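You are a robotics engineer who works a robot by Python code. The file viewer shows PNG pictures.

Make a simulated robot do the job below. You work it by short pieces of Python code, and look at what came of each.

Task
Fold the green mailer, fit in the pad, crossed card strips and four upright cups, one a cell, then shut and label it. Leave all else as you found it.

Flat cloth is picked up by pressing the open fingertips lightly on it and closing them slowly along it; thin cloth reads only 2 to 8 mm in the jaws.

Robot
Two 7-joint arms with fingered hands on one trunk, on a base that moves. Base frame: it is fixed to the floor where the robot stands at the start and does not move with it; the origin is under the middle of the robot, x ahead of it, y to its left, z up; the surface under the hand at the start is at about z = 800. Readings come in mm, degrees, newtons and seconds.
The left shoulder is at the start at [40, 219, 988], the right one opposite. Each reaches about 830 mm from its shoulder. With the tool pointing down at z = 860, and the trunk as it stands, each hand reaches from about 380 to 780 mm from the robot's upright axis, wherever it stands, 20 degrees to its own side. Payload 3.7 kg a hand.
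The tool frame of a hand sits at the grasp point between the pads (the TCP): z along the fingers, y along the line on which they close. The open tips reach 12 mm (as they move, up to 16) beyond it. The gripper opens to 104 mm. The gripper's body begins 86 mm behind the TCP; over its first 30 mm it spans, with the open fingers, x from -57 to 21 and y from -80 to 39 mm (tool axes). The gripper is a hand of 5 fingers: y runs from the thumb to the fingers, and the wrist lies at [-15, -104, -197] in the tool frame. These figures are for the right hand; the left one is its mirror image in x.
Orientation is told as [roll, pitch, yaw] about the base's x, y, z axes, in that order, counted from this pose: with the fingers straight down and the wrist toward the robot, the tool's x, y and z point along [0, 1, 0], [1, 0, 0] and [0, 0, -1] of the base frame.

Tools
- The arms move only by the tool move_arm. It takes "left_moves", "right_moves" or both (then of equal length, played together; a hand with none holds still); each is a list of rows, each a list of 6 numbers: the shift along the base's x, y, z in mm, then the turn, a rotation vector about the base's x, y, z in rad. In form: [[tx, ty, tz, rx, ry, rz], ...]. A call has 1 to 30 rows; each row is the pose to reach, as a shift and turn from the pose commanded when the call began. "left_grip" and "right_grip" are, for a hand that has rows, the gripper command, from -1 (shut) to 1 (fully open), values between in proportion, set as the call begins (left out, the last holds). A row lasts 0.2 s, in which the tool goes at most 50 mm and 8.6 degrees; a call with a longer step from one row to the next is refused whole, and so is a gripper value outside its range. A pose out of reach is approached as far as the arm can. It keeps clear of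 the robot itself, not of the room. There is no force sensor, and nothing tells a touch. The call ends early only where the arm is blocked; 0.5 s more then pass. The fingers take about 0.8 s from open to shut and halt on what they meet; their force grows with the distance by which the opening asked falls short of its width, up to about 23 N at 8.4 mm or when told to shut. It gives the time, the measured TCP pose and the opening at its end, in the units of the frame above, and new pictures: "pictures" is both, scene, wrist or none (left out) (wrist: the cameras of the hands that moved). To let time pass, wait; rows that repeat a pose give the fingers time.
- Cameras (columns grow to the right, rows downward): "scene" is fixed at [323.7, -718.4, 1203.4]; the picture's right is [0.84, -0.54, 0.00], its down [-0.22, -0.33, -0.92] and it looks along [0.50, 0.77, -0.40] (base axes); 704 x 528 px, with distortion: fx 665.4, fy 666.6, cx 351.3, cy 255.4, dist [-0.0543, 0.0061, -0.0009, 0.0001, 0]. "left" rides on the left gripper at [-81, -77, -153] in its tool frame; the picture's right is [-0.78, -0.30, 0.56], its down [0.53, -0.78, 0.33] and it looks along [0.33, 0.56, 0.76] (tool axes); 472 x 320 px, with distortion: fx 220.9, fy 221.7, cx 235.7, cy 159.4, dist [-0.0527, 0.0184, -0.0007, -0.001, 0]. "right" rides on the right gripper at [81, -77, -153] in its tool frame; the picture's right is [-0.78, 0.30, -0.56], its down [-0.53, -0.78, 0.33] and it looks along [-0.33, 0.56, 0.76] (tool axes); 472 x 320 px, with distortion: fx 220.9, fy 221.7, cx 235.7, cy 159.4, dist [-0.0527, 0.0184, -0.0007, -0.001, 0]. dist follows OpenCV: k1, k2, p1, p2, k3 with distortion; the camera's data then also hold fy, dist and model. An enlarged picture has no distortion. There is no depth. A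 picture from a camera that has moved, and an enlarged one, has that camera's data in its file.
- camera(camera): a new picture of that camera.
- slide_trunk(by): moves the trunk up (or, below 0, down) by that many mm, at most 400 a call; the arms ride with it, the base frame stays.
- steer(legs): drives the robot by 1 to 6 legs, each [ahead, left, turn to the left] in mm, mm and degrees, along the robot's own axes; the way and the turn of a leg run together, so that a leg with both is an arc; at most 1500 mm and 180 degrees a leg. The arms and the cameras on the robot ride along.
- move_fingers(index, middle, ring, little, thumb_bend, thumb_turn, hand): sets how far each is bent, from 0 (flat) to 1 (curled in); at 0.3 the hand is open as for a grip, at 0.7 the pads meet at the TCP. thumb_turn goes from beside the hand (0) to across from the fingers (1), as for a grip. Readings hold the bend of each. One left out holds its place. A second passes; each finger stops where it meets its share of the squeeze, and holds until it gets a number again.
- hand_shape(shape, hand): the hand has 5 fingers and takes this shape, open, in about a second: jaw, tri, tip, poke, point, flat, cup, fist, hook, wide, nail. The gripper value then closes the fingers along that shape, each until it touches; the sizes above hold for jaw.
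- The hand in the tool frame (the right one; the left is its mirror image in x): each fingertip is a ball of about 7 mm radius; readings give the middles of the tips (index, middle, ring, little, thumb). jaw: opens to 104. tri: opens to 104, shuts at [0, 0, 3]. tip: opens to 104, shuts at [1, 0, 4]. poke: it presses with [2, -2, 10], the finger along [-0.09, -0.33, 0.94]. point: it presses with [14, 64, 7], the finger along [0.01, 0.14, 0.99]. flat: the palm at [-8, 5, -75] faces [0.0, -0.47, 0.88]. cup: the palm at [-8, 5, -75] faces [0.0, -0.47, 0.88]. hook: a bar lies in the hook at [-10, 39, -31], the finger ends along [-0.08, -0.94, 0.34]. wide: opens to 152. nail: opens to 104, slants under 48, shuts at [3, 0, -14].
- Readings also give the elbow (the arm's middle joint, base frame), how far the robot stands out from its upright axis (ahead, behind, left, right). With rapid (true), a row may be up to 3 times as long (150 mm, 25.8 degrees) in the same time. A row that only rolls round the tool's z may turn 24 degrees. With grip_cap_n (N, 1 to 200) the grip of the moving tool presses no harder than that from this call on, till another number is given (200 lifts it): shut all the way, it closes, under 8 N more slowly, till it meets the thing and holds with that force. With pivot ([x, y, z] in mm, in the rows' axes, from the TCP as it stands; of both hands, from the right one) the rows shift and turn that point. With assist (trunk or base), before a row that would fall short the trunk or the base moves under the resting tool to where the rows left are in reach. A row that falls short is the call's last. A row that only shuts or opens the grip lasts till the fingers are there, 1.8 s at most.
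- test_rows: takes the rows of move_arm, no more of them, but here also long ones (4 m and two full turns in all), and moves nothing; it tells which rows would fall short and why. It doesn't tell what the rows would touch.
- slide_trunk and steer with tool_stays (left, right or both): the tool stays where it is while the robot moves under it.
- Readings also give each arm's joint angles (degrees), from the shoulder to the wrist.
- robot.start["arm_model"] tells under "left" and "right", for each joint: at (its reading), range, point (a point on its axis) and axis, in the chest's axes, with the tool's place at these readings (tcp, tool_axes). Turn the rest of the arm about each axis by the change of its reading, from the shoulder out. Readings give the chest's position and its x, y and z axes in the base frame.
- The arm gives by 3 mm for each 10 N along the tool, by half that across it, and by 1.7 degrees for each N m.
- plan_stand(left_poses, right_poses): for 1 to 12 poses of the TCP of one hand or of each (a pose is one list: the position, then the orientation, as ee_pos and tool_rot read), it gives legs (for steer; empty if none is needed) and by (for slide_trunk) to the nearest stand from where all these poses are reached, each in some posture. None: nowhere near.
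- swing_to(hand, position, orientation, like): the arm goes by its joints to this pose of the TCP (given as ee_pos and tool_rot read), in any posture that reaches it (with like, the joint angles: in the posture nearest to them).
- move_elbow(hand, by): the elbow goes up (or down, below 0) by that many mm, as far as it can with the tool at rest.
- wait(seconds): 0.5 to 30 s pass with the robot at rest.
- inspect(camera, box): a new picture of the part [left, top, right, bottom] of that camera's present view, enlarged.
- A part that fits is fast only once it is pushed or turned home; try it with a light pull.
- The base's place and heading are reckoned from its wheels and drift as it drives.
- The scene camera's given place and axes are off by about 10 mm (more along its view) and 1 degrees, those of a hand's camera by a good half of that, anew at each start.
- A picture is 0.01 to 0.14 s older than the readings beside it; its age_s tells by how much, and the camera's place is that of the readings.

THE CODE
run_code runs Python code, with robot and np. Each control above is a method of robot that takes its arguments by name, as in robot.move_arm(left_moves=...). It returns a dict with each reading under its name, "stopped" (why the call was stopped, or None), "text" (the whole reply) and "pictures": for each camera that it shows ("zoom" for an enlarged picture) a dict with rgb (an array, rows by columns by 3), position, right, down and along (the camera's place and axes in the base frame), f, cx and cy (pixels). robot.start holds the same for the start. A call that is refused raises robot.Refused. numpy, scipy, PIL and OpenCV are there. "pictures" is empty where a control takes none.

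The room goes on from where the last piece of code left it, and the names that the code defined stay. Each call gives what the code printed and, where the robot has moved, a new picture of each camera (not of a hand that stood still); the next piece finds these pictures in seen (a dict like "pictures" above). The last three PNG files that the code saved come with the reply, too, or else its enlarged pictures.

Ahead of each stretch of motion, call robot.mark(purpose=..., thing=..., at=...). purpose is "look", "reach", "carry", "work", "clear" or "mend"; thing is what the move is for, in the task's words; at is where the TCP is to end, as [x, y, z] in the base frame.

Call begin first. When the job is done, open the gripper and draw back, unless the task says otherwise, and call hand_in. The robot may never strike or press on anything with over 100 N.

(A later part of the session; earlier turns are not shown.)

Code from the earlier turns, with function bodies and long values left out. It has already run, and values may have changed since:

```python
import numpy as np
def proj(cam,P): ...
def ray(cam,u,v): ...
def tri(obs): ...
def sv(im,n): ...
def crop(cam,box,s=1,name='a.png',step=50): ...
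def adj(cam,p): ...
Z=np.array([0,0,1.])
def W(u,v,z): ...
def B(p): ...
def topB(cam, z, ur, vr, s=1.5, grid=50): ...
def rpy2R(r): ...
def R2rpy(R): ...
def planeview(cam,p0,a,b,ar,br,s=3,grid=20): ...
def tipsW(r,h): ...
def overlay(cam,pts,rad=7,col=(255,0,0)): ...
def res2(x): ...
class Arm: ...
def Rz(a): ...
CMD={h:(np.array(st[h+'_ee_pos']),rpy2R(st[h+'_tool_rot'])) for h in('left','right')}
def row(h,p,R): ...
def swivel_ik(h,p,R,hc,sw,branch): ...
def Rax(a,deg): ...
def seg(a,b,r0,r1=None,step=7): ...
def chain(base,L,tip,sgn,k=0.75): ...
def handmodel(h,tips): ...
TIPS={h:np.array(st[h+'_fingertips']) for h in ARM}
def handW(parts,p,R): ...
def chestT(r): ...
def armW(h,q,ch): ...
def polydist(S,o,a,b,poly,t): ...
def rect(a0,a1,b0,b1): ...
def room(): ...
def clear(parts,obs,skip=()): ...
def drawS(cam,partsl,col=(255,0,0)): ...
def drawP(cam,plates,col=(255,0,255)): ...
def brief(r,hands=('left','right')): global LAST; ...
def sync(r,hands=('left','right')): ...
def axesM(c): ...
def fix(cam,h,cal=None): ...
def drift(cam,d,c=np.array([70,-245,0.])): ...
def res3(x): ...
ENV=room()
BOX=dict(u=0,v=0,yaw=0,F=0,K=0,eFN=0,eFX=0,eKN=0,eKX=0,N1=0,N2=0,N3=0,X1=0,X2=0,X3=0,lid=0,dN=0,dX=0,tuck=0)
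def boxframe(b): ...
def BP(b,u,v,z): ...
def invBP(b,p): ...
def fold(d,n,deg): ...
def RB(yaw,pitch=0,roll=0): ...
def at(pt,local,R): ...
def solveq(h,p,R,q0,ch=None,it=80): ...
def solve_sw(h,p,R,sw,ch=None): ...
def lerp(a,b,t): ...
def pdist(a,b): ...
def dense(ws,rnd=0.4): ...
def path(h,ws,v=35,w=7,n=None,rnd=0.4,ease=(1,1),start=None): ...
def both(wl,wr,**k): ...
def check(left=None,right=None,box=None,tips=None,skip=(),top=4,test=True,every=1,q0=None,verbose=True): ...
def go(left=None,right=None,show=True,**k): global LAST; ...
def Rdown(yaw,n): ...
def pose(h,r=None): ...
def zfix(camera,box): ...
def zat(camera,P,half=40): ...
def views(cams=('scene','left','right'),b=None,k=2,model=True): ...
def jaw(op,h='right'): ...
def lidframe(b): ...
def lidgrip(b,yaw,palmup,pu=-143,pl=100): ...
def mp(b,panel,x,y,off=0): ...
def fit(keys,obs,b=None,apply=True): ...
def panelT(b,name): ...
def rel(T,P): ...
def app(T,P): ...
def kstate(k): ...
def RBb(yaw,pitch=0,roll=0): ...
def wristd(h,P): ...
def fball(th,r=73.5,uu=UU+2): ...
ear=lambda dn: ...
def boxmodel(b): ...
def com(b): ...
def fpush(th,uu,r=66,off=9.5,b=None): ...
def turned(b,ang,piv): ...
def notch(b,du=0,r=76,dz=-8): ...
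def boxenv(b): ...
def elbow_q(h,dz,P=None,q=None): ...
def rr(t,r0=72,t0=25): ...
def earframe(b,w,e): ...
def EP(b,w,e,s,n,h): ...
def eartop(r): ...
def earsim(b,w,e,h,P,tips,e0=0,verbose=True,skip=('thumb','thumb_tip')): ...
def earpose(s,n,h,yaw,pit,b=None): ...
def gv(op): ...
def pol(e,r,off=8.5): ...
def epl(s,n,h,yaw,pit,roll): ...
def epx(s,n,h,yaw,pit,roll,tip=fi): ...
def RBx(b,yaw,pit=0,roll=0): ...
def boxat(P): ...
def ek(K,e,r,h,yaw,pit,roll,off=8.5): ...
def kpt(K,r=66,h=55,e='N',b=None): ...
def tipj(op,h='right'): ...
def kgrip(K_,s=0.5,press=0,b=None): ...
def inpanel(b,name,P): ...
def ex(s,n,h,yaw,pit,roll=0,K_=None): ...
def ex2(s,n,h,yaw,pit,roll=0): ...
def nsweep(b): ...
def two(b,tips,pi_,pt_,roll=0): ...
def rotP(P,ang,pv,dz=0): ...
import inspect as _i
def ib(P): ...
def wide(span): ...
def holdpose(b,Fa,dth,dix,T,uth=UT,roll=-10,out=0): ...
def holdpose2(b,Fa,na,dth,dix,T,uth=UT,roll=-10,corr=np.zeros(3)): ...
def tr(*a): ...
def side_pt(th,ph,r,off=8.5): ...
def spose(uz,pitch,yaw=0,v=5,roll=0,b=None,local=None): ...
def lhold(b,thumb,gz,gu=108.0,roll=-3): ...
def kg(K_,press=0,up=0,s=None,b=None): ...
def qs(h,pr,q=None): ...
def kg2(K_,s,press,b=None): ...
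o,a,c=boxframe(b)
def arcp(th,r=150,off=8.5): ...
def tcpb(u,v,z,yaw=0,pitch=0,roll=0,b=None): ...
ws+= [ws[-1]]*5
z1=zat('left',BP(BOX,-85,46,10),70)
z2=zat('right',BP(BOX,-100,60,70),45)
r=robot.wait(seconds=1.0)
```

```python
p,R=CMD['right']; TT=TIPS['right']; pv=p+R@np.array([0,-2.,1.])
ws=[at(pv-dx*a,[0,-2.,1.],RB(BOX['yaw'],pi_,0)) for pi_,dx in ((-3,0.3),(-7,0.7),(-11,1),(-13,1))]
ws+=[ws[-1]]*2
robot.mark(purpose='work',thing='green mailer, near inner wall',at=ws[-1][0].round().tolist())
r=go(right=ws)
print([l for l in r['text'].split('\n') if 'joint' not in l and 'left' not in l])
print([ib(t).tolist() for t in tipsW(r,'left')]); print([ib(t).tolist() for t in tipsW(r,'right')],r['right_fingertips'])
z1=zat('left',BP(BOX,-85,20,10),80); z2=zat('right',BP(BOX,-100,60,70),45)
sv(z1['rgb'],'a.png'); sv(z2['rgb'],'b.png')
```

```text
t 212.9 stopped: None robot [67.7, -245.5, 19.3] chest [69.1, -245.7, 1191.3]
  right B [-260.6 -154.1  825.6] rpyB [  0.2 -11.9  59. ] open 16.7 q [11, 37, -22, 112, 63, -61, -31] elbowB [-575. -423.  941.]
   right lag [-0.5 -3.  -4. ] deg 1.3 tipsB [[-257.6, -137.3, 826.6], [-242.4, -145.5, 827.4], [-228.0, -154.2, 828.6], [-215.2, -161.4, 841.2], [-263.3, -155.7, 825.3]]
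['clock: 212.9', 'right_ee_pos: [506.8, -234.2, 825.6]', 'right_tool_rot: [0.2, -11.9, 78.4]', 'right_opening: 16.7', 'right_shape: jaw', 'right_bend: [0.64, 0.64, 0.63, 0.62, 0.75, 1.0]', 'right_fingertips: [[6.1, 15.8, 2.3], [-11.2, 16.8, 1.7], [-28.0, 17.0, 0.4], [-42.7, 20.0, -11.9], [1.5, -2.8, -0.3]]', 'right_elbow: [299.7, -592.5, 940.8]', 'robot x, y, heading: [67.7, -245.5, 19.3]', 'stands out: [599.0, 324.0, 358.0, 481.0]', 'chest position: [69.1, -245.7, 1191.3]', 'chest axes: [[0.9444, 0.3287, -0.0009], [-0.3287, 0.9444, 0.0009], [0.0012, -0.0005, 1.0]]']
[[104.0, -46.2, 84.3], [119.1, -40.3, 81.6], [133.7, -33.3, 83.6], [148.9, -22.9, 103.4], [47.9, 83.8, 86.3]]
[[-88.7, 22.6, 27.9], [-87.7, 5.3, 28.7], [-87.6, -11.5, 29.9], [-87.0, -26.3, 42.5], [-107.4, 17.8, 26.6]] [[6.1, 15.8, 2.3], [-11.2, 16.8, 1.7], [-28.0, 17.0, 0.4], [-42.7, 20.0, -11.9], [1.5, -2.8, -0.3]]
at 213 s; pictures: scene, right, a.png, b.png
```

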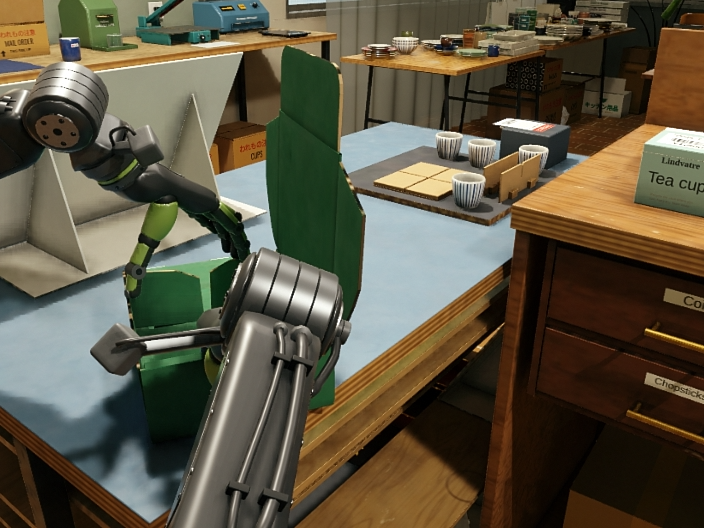

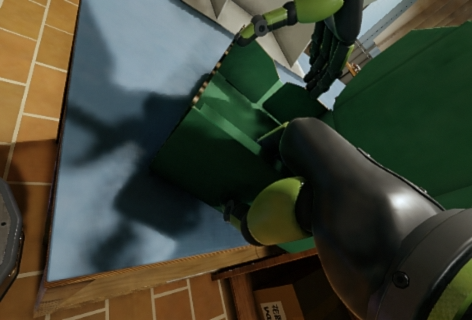

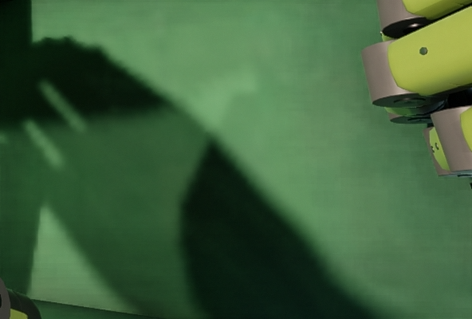

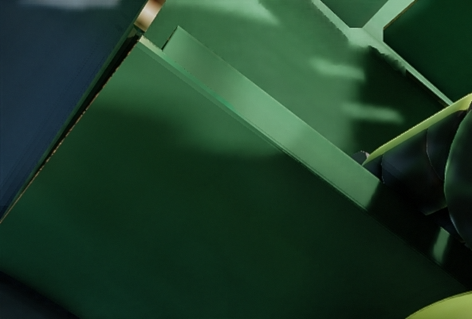

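```python
loc=[0,6.5,1.]
print(ib(CMD['right'][0]+CMD['right'][1]@loc), ib(np.array(LAST['right_ee_pos'])+rpy2R(LAST['right_tool_rot'])@loc))
ws=[at(BP(BOX,-96,17.5,z_),loc,RB(BOX['yaw'],pi_,0)) for pi_,z_ in ((-9,28),(-4,25.5),(1,23.5),(4,22.5))]
ws+=[ws[-1]]*1
robot.mark(purpose='work',thing='green mailer, near inner wall',at=ws[-1][0].round().tolist())
r=go(right=ws)
print([l for l in r['text'].split('\n') if 'joint' not in l and 'left_' not in l], [k for k in r.keys()])
print([ib(t).tolist() for t in tipsW(r,'left')]); print([ib(t).tolist() for t in tipsW(r,'right')],r['right_fingertips'])
z1=zat('scene',BP(BOX,-100,0,60),110); z2=zat('right',BP(BOX,-100,60,70),45)
sv(z1['rgb'],'a.png'); sv(z2['rgb'],'b.png')
```

```text
[-95.2  17.5  31.4] [-98.   16.4  27.3]
t 214.3 stopped: None robot [67.7, -245.5, 19.3] chest [68.2, -245.8, 1191.4]
  right B [-259.6 -153.   826. ] rpyB [ 0.   3.8 58.7] open 15.9 q [22, 34, -31, 111, 53, -78, -19] elbowB [-522. -405.  949.]
   right lag [ 0.9 -1.4  3.3] deg 0.4 tipsB [[-256.7, -136.5, 822.7], [-241.4, -144.6, 823.2], [-227.5, -152.3, 826.6], [-213.7, -161.1, 837.1], [-261.8, -154.7, 826.2]]
['clock: 214.3', 'right_ee_pos: [507.4, -232.8, 826.0]', 'right_tool_rot: [0.0, 3.8, 78.1]', 'right_opening: 15.9', 'right_shape: jaw', 'right_bend: [0.64, 0.64, 0.64, 0.65, 0.75, 1.0]', 'right_fingertips: [[6.1, 15.8, 2.3], [-11.2, 16.8, 1.7], [-27.0, 17.2, -1.7], [-43.4, 16.1, -12.2], [1.0, -2.6, 0.0]]', 'right_elbow: [343.8, -558.0, 949.2]', 'trunk travel left (down, up): [-428.0, 44.0]', 'robot x, y, heading: [67.7, -245.5, 19.3]', 'stands out: [598.0, 325.0, 359.0, 463.0]', 'chest position: [68.2, -245.8, 1191.4]', 'chest axes: [[0.9444, 0.3287, -0.0002], [-0.3287, 0.9444, 0.0007], [0.0004, -0.0006, 1.0]]'] ['stopped', 'text', 'clock', 'left_ee_pos',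 'left_tool_rot', 'left_opening', 'left_shape', 'left_bend', 'left_fingertips', 'left_joint angles', 'left_elbow', 'right_ee_pos', 'right_tool_rot', 'right_opening', 'right_shape', 'right_bend', 'right_fingertips', 'right_joint angles', 'right_elbow', "right joints allow a turn about the tool's z of", 'trunk travel left (down, up)', 'robot x, y, heading', 'stands out', 'chest position', 'chest axes', 'pictures']
[[104.0, -45.8, 84.0], [119.1, -39.9, 81.3], [133.7, -32.8, 83.3], [148.9, -22.5, 103.1], [47.9, 84.2, 86.2]]
[[-87.5, 22.2, 24.0], [-86.4, 4.9, 24.5], [-85.7, -10.9, 27.9], [-86.0, -27.3, 38.4], [-105.7, 17.0, 27.5]] [[6.1, 15.8, 2.3], [-11.2, 16.8, 1.7], [-27.0, 17.2, -1.7], [-43.4, 16.1, -12.2], [1.0, -2.6, 0.0]]
at 214 s; pictures: scene, right, a.png, b.png
```

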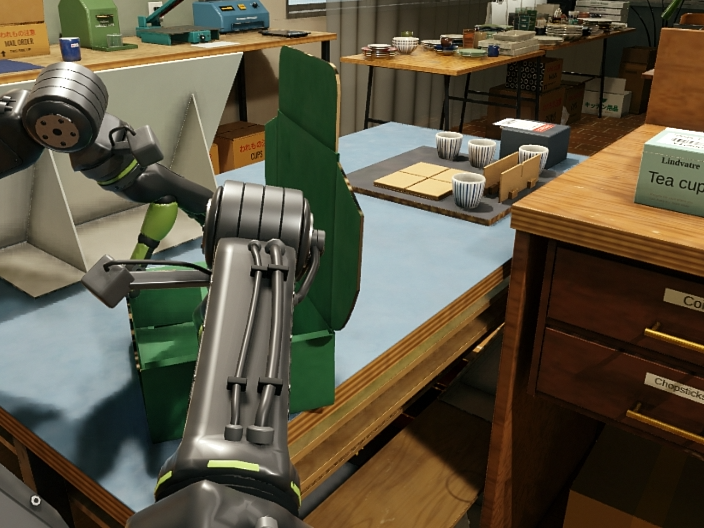

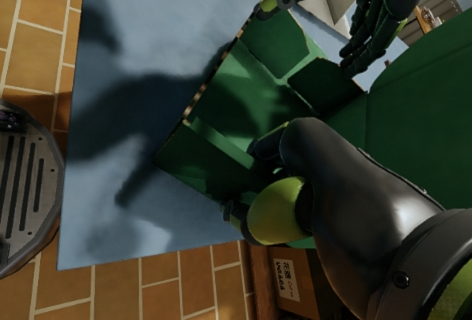

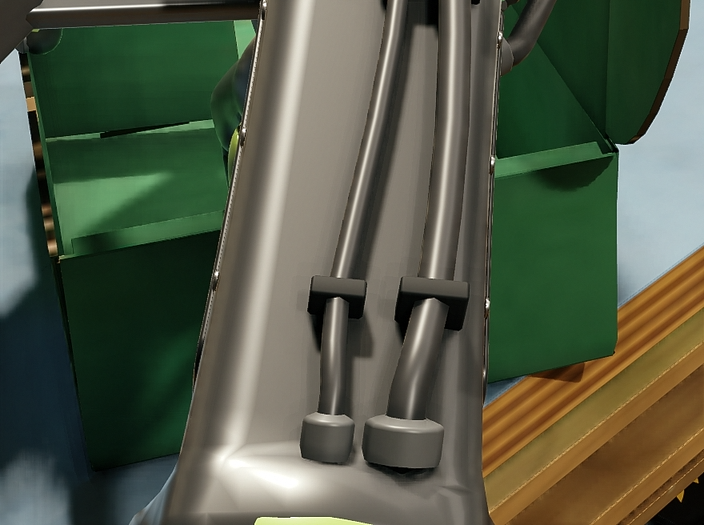

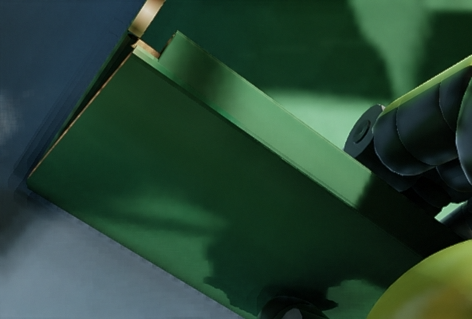

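```python
BOX.update(N1=90,N2=90,N3=90); BOX['u']+=7.5*np.cos(np.radians(58.3)); BOX['v']+=7.5*np.sin(np.radians(58.3))
z2=zat('right',BP(BOX,-104,80,78),18); z1=zat('scene',BP(BOX,-104,80,78),30); z3=zat('scene',BP(BOX,-104,-80,78),30)
sv(drawP(z2,boxmodel(BOX))['rgb'],'a.png'); sv(z1['rgb'],'b.png'); sv(z3['rgb'],'c.png')
```

```text
at 214 s; pictures: a.png, b.png, c.png
```

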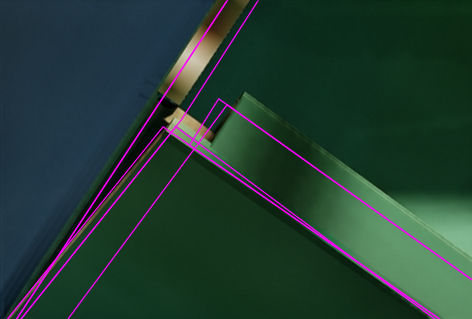

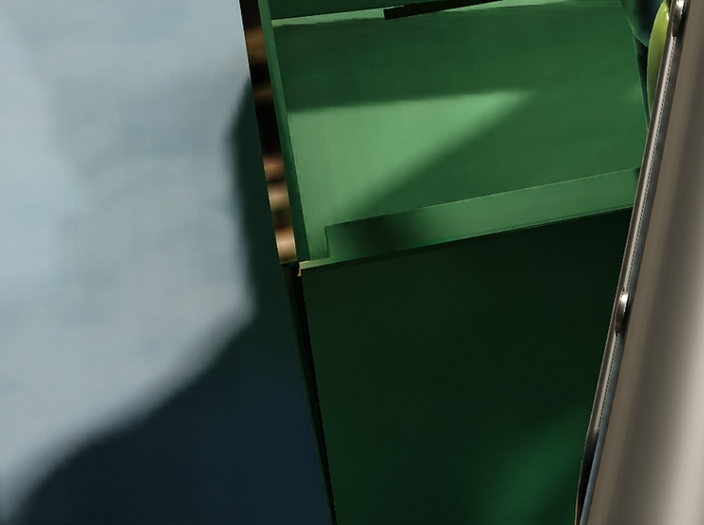

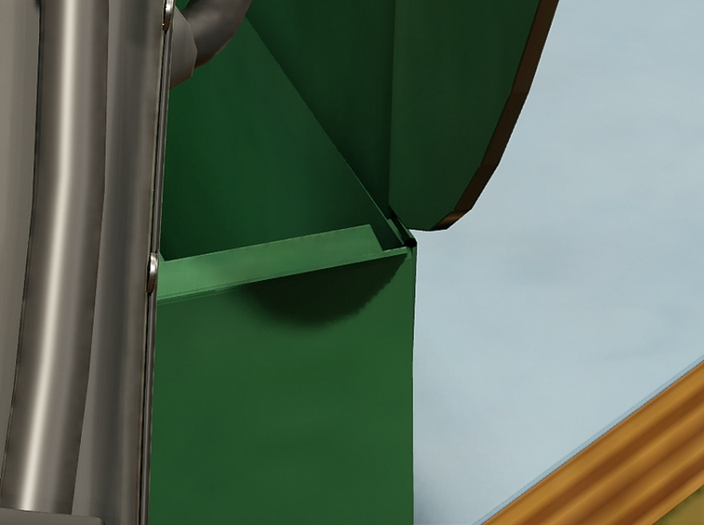

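```python
A_=tri([(z2,245,93),(z1,325,226)]); B_=tri([(z2,211,146),(z1,328,258)]); C_=tri([(z2,165,129),(z1,300,267)])
print(ib(A_[0]),A_[1],ib(B_[0]),B_[1],ib(C_[0]),C_[1]); d=invBP(BOX,A_[0])-invBP(BOX,B_[0]); print(d,np.degrees(np.arctan2(d[2],d[0])))
def onv(cam,px,py,v):
    dd=ray(cam,px,py); o,a,c=boxframe(BOX); t=(v-(cam['position']-o)@c)/(dd@c); return invBP(BOX,cam['position']+t*dd)
for v_ in (80,82,84): 
    d=onv(z2,245,93,v_)-onv(z2,211,146,v_); print(v_,d.round(1),np.degrees(np.arctan2(d[2],d[0])).round(),onv(z2,211,146,v_).round(1))
print(ib(z2['position']),ib(z1['position']))
```

```text
[-99.8  83.1  82.3] [np.float64(0.1), np.float64(0.1)] [-106.5   83.3   81. ] [np.float64(0.0), np.float64(0.0)] [-108.1   87.5   81.4] [np.float64(0.2), np.float64(0.2)]
[ 6.65834725 -0.15189316  1.28200253] 10.898398136664994
80 [8.8 0.  1.4] 9.0 [-84.8  80.   47.9]
82 [ 7.5 -0.   1.2] 9.0 [-98.1  82.   68.3]
84 [ 6.3 -0.   1. ] 9.0 [-111.5   84.    88.6]
[-177.8   93.9  189.7] [-614.7   90.8  400.2]
at 214 s; pictures: none, as the robot has not moved
```

```python
b0=dict(BOX); b0['u']-=7.5*np.cos(np.radians(58.3)); b0['v']-=7.5*np.sin(np.radians(58.3))
ws=[at(BP(b0,-95.5,17.5,z_),loc,RB(BOX['yaw'],pi_,0)) for pi_,z_ in ((7,21),(10,19.5),(11,19))]
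robot.mark(purpose='work',thing='green mailer, near inner wall',at=ws[-1][0].round().tolist())
r=go(right=ws)
print([l for l in r['text'].split('\n') if 'joint' not in l and 'left_' not in l])
print([ib(t).tolist() for t in tipsW(r,'right')],r['right_fingertips'])
z2=zat('right',BP(BOX,-104,80,78),18); z1=zat('scene',BP(BOX,-104,80,78),30); z3=zat('scene',BP(BOX,-104,-80,78),30)
sv(z2['rgb'],'a.png'); sv(z1['rgb'],'b.png'); sv(z3['rgb'],'c.png')
```

```text
t 215.4 stopped: None robot [67.7, -245.5, 19.3] chest [68.0, -246.5, 1191.6]
  right B [-258.  -153.3  827.9] rpyB [-0.1 10.4 58.4] open 15.9 q [27, 31, -35, 109, 50, -85, -16] elbowB [-496. -392.  952.]
   right lag [ 2.1 -2.3  8. ] deg 0.6 tipsB [[-255.3, -137.2, 822.8], [-240.5, -146.1, 823.4], [-226.4, -154.0, 826.5], [-212.7, -159.8, 837.0], [-260.9, -156.3, 827.5]]
['clock: 215.4', 'right_ee_pos: [509.0, -232.6, 827.9]', 'right_tool_rot: [-0.1, 10.4, 77.8]', 'right_opening: 15.9', 'right_shape: jaw', 'right_bend: [0.65, 0.65, 0.64, 0.65, 0.74, 1.0]', 'right_fingertips: [[6.1, 15.8, 2.3], [-11.1, 15.9, 1.7], [-27.3, 16.0, -1.5], [-42.0, 16.3, -12.2], [0.9, -3.9, 1.1]]', 'right_elbow: [363.7, -536.8, 951.6]', 'trunk travel left (down, up): [-428.0, 44.0]', 'robot x, y, heading: [67.7, -245.5, 19.3]', 'stands out: [598.0, 325.0, 359.0, 450.0]', 'chest position: [68.0, -246.5, 1191.6]', 'chest axes: [[0.9445, 0.3285, 0.0007], [-0.3285, 0.9445, 0.0006], [-0.0005, -0.0008, 1.0]]']
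[[-95.0, 20.6, 24.1], [-94.7, 3.4, 24.7], [-94.1, -12.8, 27.8], [-91.8, -27.5, 38.3], [-114.1, 15.4, 28.8]] [[6.1, 15.8, 2.3], [-11.1, 15.9, 1.7], [-27.3, 16.0, -1.5], [-42.0, 16.3, -12.2], [0.9, -3.9, 1.1]]
at 215 s; pictures: scene, right, a.png, b.png, c.png
```

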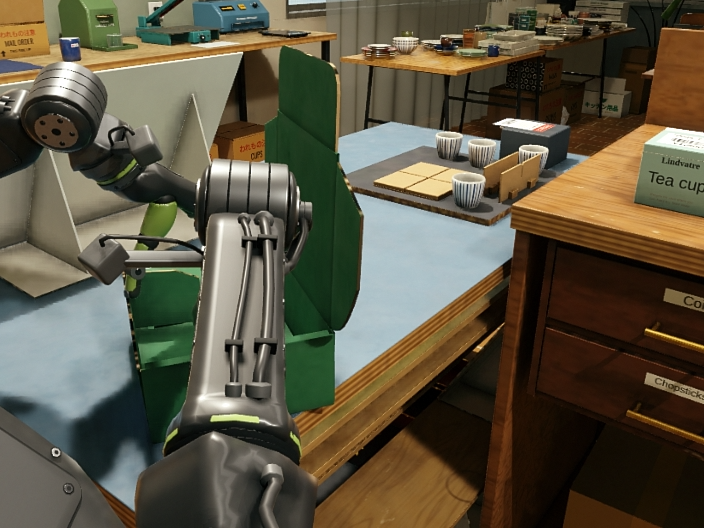

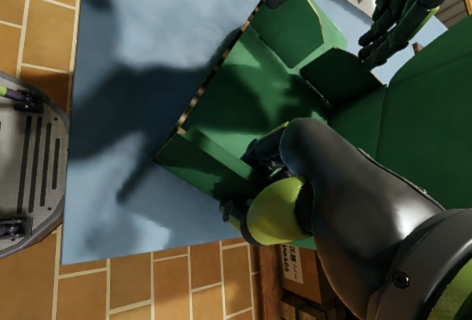

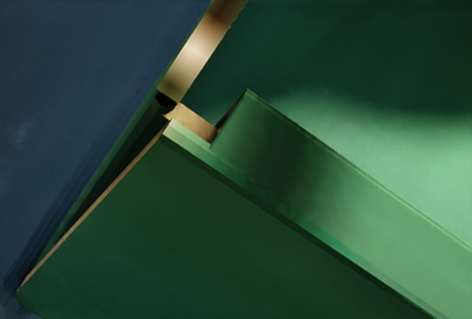

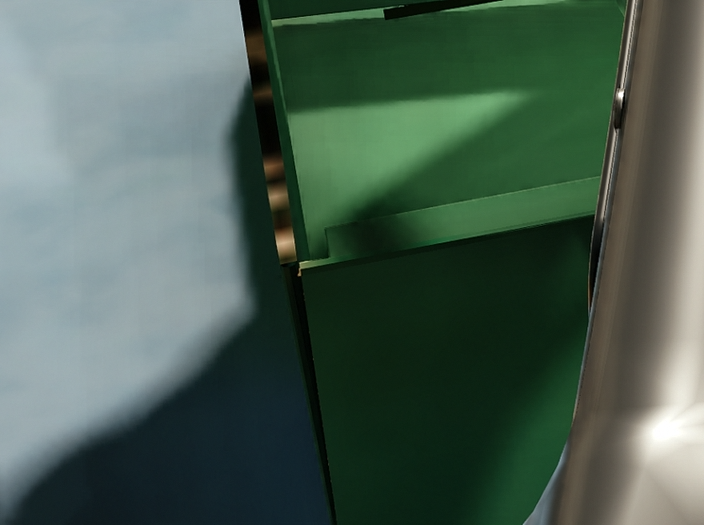

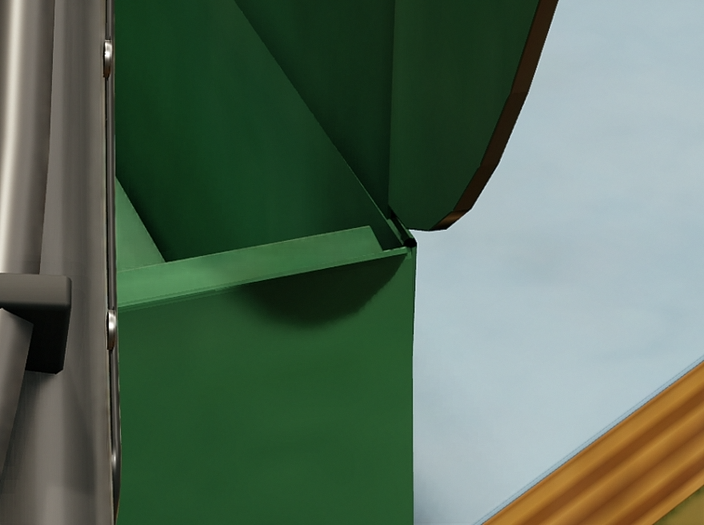

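```python
ws=[tcpb(-107,17.5,26,0,8),tcpb(-104,17.5,33,0,5)]
print(ib(CMD['right'][0]))
robot.mark(purpose='clear',thing='green mailer, near side wall',at=ws[-1][0].round().tolist())
r=go(right=ws,right_grip=gv(44))
print([l for l in r['text'].split('\n') if 'joint' not in l and 'left_' not in l])
print([ib(t).tolist() for t in tipsW(r,'right')],r['right_fingertips'])
z2=zat('right',BP(BOX,-104,80,78),30); z1=zat('scene',BP(BOX,-104,80,78),30); z3=zat('left',BP(BOX,-104,0,10),100)
sv(z2['rgb'],'a.png'); sv(z1['rgb'],'b.png'); sv(z3['rgb'],'c.png')
```

```text
[-109.2   17.5   21.2]
t 216.8 stopped: None robot [67.7, -245.4, 19.3] chest [70.3, -244.9, 1191.2]
  right B [-257.2 -148.4  832.3] rpyB [-0.   5.2 58.7] open 43.0 q [24, 32, -32, 111, 52, -80, -17] elbowB [-513. -401.  951.]
   right lag [ 0.2 -1.8  0.6] deg 0.4 tipsB [[-247.8, -121.2, 825.2], [-233.3, -130.5, 826.8], [-219.6, -137.7, 830.4], [-204.0, -142.5, 841.9], [-272.5, -174.3, 832.4]]
['clock: 216.8', 'right_ee_pos: [508.1, -227.7, 832.3]', 'right_tool_rot: [0.0, 5.2, 78.1]', 'right_opening: 43.0', 'right_shape: jaw', 'right_bend: [0.53, 0.53, 0.53, 0.53, 0.54, 1.0]', 'right_fingertips: [[6.1, 28.6, 4.5], [-11.1, 28.1, 3.0], [-26.6, 28.8, -0.7], [-42.4, 31.7, -12.5], [-0.4, -30.0, 2.6]]', 'right_elbow: [351.1, -550.8, 951.3]', 'trunk travel left (down, up): [-428.0, 44.0]', 'robot x, y, heading: [67.7, -245.4, 19.3]', 'stands out: [598.0, 324.0, 358.0, 457.0]', 'chest position: [70.3, -244.9, 1191.2]', 'chest axes: [[0.9444, 0.3287, -0.0013], [-0.3287, 0.9444, 0.0002], [0.0013, 0.0002, 1.0]]']
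[[-77.4, 22.7, 26.5], [-77.7, 5.5, 28.1], [-76.6, -10.0, 31.7], [-72.5, -25.8, 43.2], [-135.6, 15.8, 33.7]] [[6.1, 28.6, 4.5], [-11.1, 28.1, 3.0], [-26.6, 28.8, -0.7], [-42.4, 31.7, -12.5], [-0.4, -30.0, 2.6]]
at 217 s; pictures: scene, right, a.png, b.png, c.png
```

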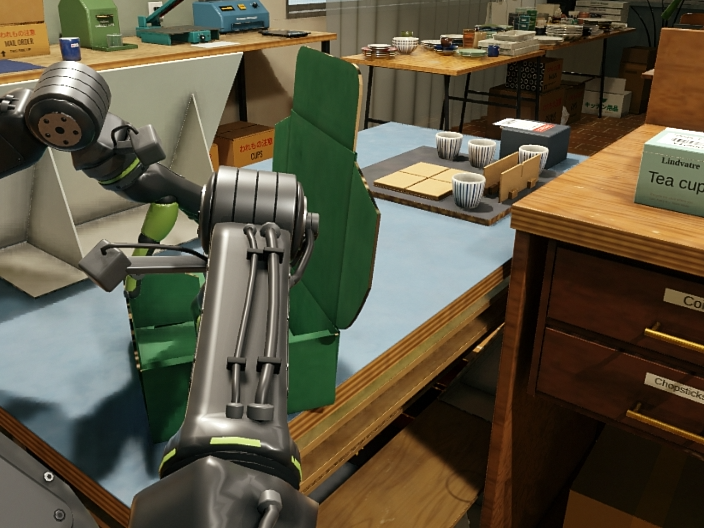

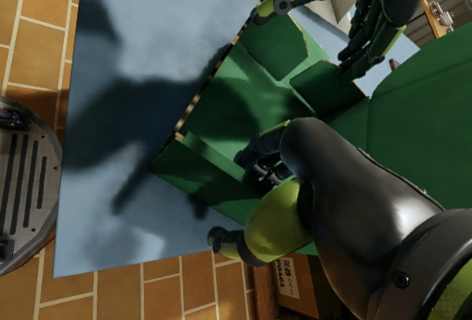

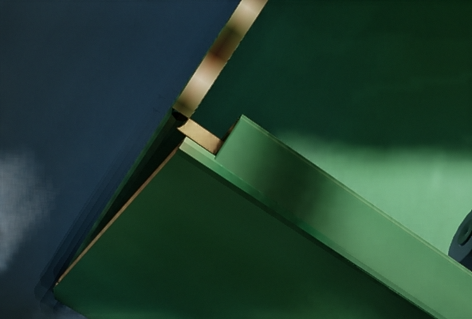

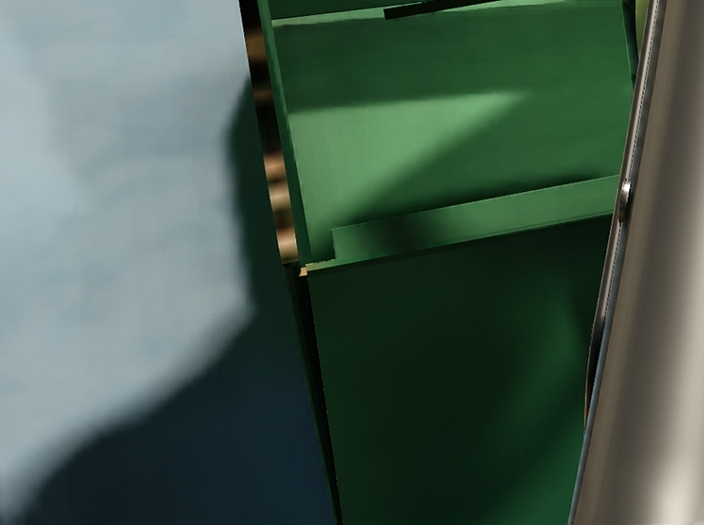

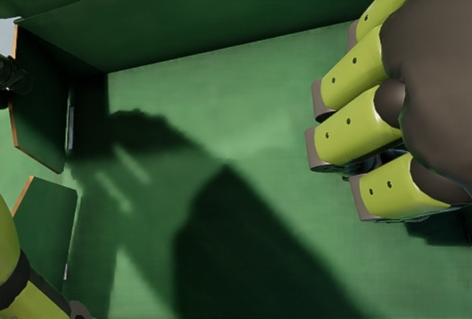

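```python
TT=TIPS['right']; f2=(TT[0]+TT[1])/2
def ftp(u,v,z,yaw=0,pitch=0,loc=None): return at(BP(BOX,u,v,z),f2 if loc is None else loc,RB(BOX['yaw']+yaw,pitch,0))
ws=path('right',[ftp(-78,13,98,0,0),ftp(-101.5,8,102,0,-6),ftp(-101.5,8,90,0,-8)],v=30)
ws+=[ftp(-101.5,8,85,0,-8),ftp(-101.5,8,82,0,-8)]
print([ib(P[0]+P[1]@f2).tolist() for P in ws])
check(right=ws,box=dict(BOX,K=84),top=5,skip=('eKX','F'))
robot.mark(purpose='work',thing='green mailer, top of near side wall',at=ws[-1][0].round().tolist())
r=go(right=ws)
print([ib(t).tolist() for t in tipsW(r,'right')],r['right_fingertips'])
z2=zat('right',BP(BOX,-104,40,78),60); z1=zat('scene',BP(BOX,-104,80,78),30); z3=zat('scene',BP(BOX,-104,-80,78),30)
sv(z2['rgb'],'a.png'); sv(z1['rgb'],'b.png'); sv(z3['rgb'],'c.png')
```

```text
[[-76.5, 14.6, 41.2], [-77.2, 13.8, 70.1], [-84.2, 11.7, 97.9], [-101.1, 8.1, 98.9], [-101.5, 8.0, 90.0], [-101.5, 8.0, 85.0], [-101.5, 8.0, 82.0]]
7 rows; closest: [(-7.4, 'r:index_tip', 'N2', 6), (-6.0, 'r:middle_tip', 'N2', 6), (-5.9, 'r:index_tip', 'N3', 6), (-4.5, 'r:middle_tip', 'N3', 6), (-2.3, 'r:middle_tip', 'N1', 6)]
  arm: [(45.9, 'l:cam', 'r:palm', 2), (47.1, 'l:cam', 'r:index', 2), (78.3, 'l:cam', 'r:wrist', 0)]
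   right q [15, 40, -19, 118, 64, -72, -23] elbow [-555. -435.  957.]
   ['every row is in reach']
t 218.5 stopped: None robot [67.7, -245.5, 19.3] chest [68.3, -245.4, 1191.0]
  right B [-264.8 -173.   888. ] rpyB [-0.1 -8.7 58.6] open 44.0 q [16, 40, -18, 119, 65, -73, -23] elbowB [-554. -434.  957.]
   right lag [ 0.3 -0.5  7.5] deg 0.7 tipsB [[-254.9, -145.1, 887.9], [-240.3, -154.5, 889.5], [-227.4, -162.7, 893.1], [-213.3, -170.0, 905.2], [-279.8, -198.1, 880.9]]
[[-101.5, 16.2, 89.2], [-101.7, -1.2, 90.8], [-101.9, -16.5, 94.4], [-100.8, -32.3, 106.5], [-159.6, 9.5, 82.2]] [[6.1, 28.6, 4.5], [-11.3, 28.5, 2.9], [-26.6, 28.8, -0.7], [-42.4, 31.7, -12.5], [-0.4, -30.0, 2.6]]
at 219 s; pictures: scene, right, a.png, b.png, c.png
```

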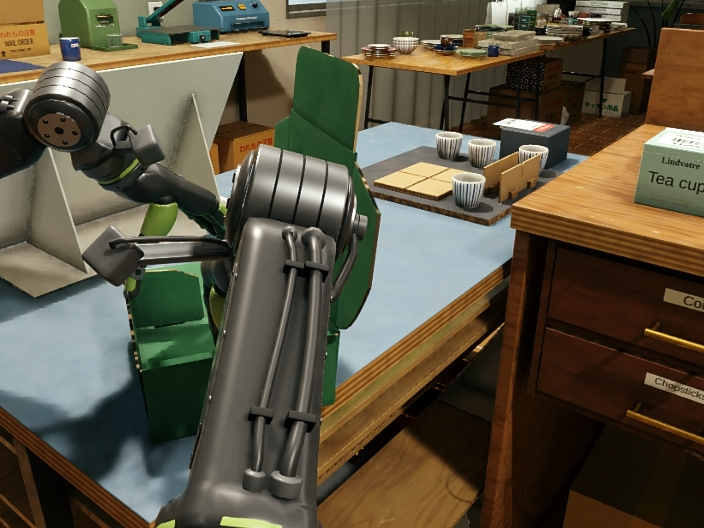

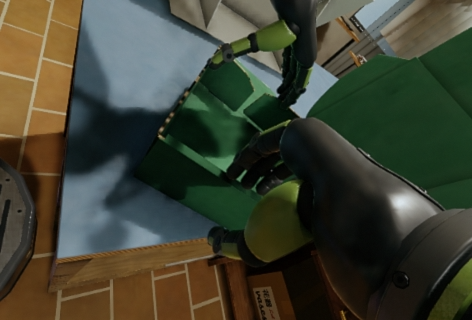

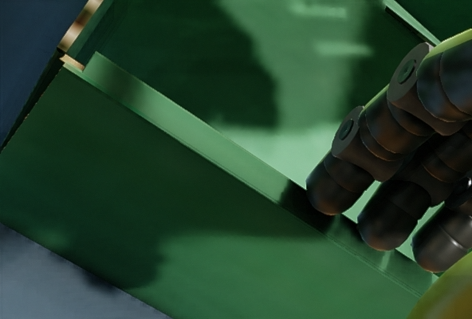

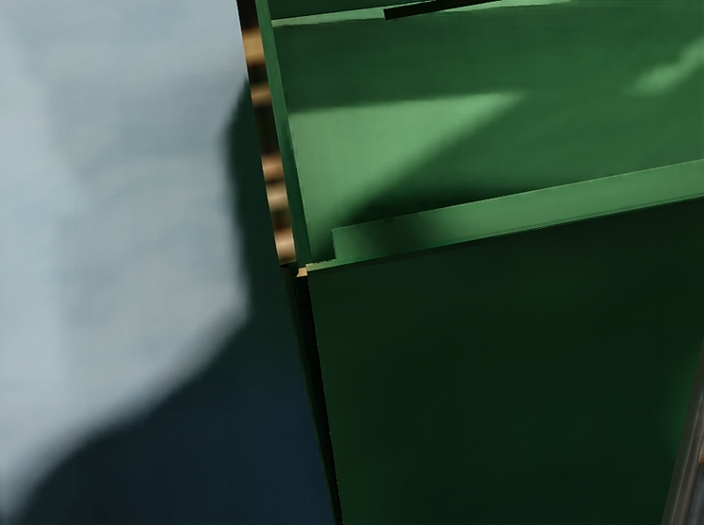

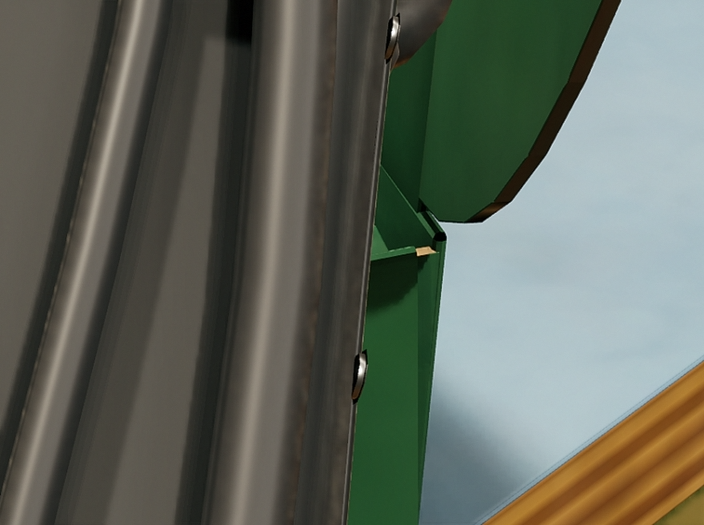

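```python
BOX.update(K=84.5,eKN=90,eFN=90,F=88)
b=dict(BOX); bf=dict(b,u=-222,v=25,yaw=135,F=86)
print(ENV.keys())
TLo=wide(128)
def xpose(uz,pitch,yaw=0,v=24,roll=0,b=None,local=None):
    "left hand at the X side; uz given as for the N side"
    b=b or BOX
    return at(BP(b,-uz[0],v,uz[1]),TLo[0] if local is None else local,RB(b['yaw']+180-yaw,pitch,roll))
pl0,Rl0=CMD['left']
Lw=xpose((-325,-15),-52,-18,b=bf)
l1=(pl0+35*Z,Rl0); l2=(W(-260,70,975),RB(-12,-14,0)); l3=(W(-440,190,880),RB(-22,-38,0))
pl=path('left',[l1,l2,l3,Lw],v=42,w=7)
pr0,Rr0=CMD['right']
Fg=at(BP(b,-15,88.5,36),[0,0,3],RB(b['yaw']-90,0,0)); Fg0=(Fg[0]+75*Z,Fg[1])
r1=(pr0+30*Z,Rr0); r2=(BP(b,-95,55,128),RB(b['yaw']-42,-5,0))
pr=[CMD['right']]*2+path('right',[r1,r2,Fg0,Fg],v=42,w=7.8)
print(len(pl),len(pr))
n=max(len(pl),len(pr)); pl+=[pl[-1]]*(n-len(pl)); pr+=[pr[-1]]*(n-len(pr))
check(left=pl,right=pr,box=dict(b,F=86),top=10)
qs('left',pl[::2]); qs('right',pr[::3])
```

```text
dict_keys(['table', 'stand', 'standfoot', 'gusN', 'gusF', 'cab', 'tea'])
15 17
17 rows; closest: [(-7.4, 'r:index_tip', 'N2', 0), (-5.9, 'r:index_tip', 'N3', 0), (-5.8, 'r:middle_tip', 'N2', 0), (-4.3, 'r:middle_tip', 'N3', 0), (-2.2, 'r:index_tip', 'N1', 0), (-2.2, 'r:ring_tip', 'N2', 0), (-2.0, 'r:index', 'N2', 0), (-1.9, 'r:middle_tip', 'N1', 0), (-0.8, 'r:index', 'N3', 0), (-0.8, 'r:middle', 'N2', 0)]
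  arm: [(90.1, 'l:cam', 'r:palm', 0), (91.1, 'l:cam', 'r:index', 0), (142.5, 'l:little', 'stand', 7)]
   left q [-47, 3, 30, 91, -46, 70, 51] elbow [-858.  226.  963.]
   right q [9, -15, -38, 106, -41, -104, 54] elbow [-574. -146.  895.]
  IK short [('left', 4, 5, 1), ('left', 5, 36, 4), ('left', 6, 44, 8), ('left', 7, 32, 8), ('left', 8, 16, 5)]
   ['left hand would fall short: row 6, 7, 8, 9, 10, 11, 12, 13, 14, 15, 16, 17 (row 6: joint 4 at its end (1 is at the shoulder); short by 43.0 mm and 5.0 degrees; another posture of the arm reaches the last pose; with assist the robot looks for a place from which the rows are in reach)']
[45, 15, -52, 101, 20, -90, 51] [68.  18.9 91. ] 421.0 0
[42, 25, -51, 122, 19, -96, 52] [ 73.9  79.9 143.2] 330.0 0
[26, 34, -42, 142, 11, -92, 46] [ 79.4 158.5 157.8] 232.0 5
[-21, 42, -15, 142, 6, -41, 32] [ 82.6 236.1 131.2] 180.0 44
[-57, 35, 3, 142, -7, -7, 30] [ 86.2 309.9  94.8] 206.0 16
[-64, 12, 18, 131, -55, 29, 69] [ 94.4 371.9  41.9] 292.0 0
[-55, 6, 24, 107, -43, 54, 53] [107.5 416.  -26.3] 397.0 0
[-50, 7, 25, 91, -39, 66, 46] [114.9 439.5 -64.3] 456.0 0
[-50, 7, 25, 91, -39, 66, 46] [114.9 439.5 -64.3] 456.0 0
[16, 39, -19, 118, 64, -72, -23] [-130.1   10.5   81.8] 349.0 0
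[18, 38, -19, 125, 57, -77, -9] [-123.6   18.8  113.5] 319.0 0
[18, 28, -26, 134, 29, -90, 19] [-104.1   42.7  123.2] 275.0 0
[23, 15, -39, 133, 3, -107, 39] [-75.4  62.7 124.2] 280.0 0
[15, -11, -37, 122, -33, -112, 36] [-38.1  78.8 117.3] 334.0 0
[11, -15, -39, 107, -41, -107, 53] [-15.   88.5  53.4] 394.0 0
at 219 s; pictures: scene
```

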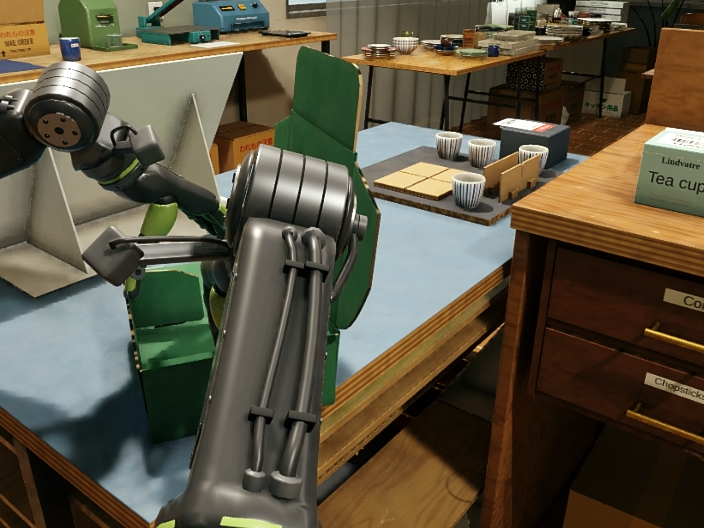

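```python
l1=(pl0+32*Z,Rl0); l2=(W(-175,45,945),RB(-10,-10,0))
r1=(pr0+28*Z,Rr0); r2=(BP(b,-85,25,135),RB(b['yaw']-22,-6,0))
pl=path('left',[l1,l2],n=5); pr=[CMD['right']]+path('right',[r1,r2],n=4)
wl,_=check(left=pl[1:],right=pr[2:],box=dict(b,F=86),top=5,test=False)
robot.mark(purpose='clear',thing='green mailer',at=l2[0].round().tolist())
r=go(left=pl,right=pr,right_grip=gv(50))
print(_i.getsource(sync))
VW=views(b=dict(BOX,F=85))
```

```text
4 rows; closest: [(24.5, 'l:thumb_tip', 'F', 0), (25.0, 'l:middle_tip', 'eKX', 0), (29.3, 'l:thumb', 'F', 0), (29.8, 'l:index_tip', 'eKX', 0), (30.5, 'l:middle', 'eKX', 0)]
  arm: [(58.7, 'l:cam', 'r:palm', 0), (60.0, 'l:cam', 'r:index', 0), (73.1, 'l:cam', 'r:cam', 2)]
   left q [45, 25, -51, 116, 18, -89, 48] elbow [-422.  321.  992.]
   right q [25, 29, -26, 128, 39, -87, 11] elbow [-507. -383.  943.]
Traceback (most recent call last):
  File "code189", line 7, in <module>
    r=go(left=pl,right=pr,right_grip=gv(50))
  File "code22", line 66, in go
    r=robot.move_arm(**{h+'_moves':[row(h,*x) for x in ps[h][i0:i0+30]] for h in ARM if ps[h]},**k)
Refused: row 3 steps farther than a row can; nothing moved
at 219 s; pictures: scene
```

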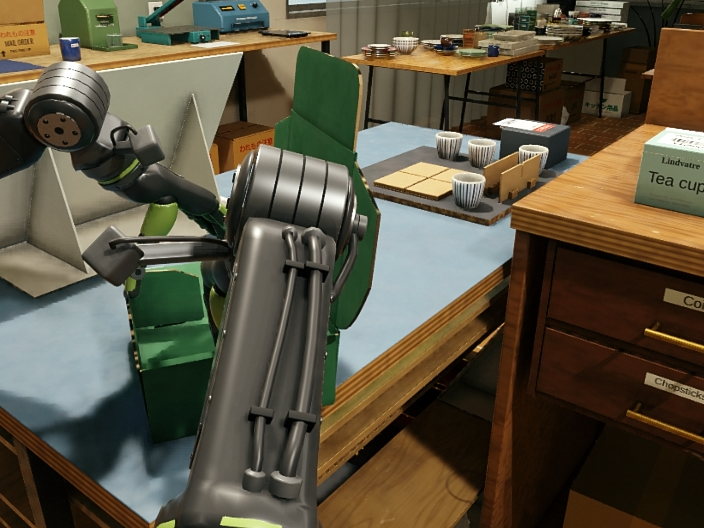

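```python
pl=path('left',[l1,l2],n=6); pr=[CMD['right']]+path('right',[r1,r2],n=5)
robot.mark(purpose='clear',thing='green mailer',at=l2[0].round().tolist())
r=go(left=pl,right=pr,right_grip=gv(50))
VW=views(b=dict(BOX,F=85))
```

```text
t 220.3 stopped: None robot [67.7, -245.5, 19.3] chest [71.1, -244.7, 1190.2]
  left B [-174.4   46.1  948.7] rpyB [ -0.2 -10.   -9.6] open 129.3 q [45, 25, -50, 117, 18, -90, 48] elbowB [-420.  316.  992.]
  right B [-254.4 -127.4  933.5] rpyB [ 0.3 -6.  36.6] open 49.8 q [25, 30, -26, 129, 40, -87, 12] elbowB [-506. -388.  944.]
   left lag [0.6 1.1 3.7] deg 0.4 tipsB [[-108.2, 28.0, 966.5], [-104.0, 45.8, 963.6], [-101.8, 61.0, 967.4], [-105.4, 79.0, 987.2], [-243.7, 58.1, 941.4]]
   right lag [-0.6 -1.  -0.2] deg 0.4 tipsB [[-232.0, -103.1, 932.9], [-222.2, -118.1, 933.1], [-212.4, -130.3, 936.7], [-203.4, -141.7, 948.7], [-281.0, -146.5, 927.4]]
at 220 s; pictures: scene, right, left, a.png, b.png, c.png
```

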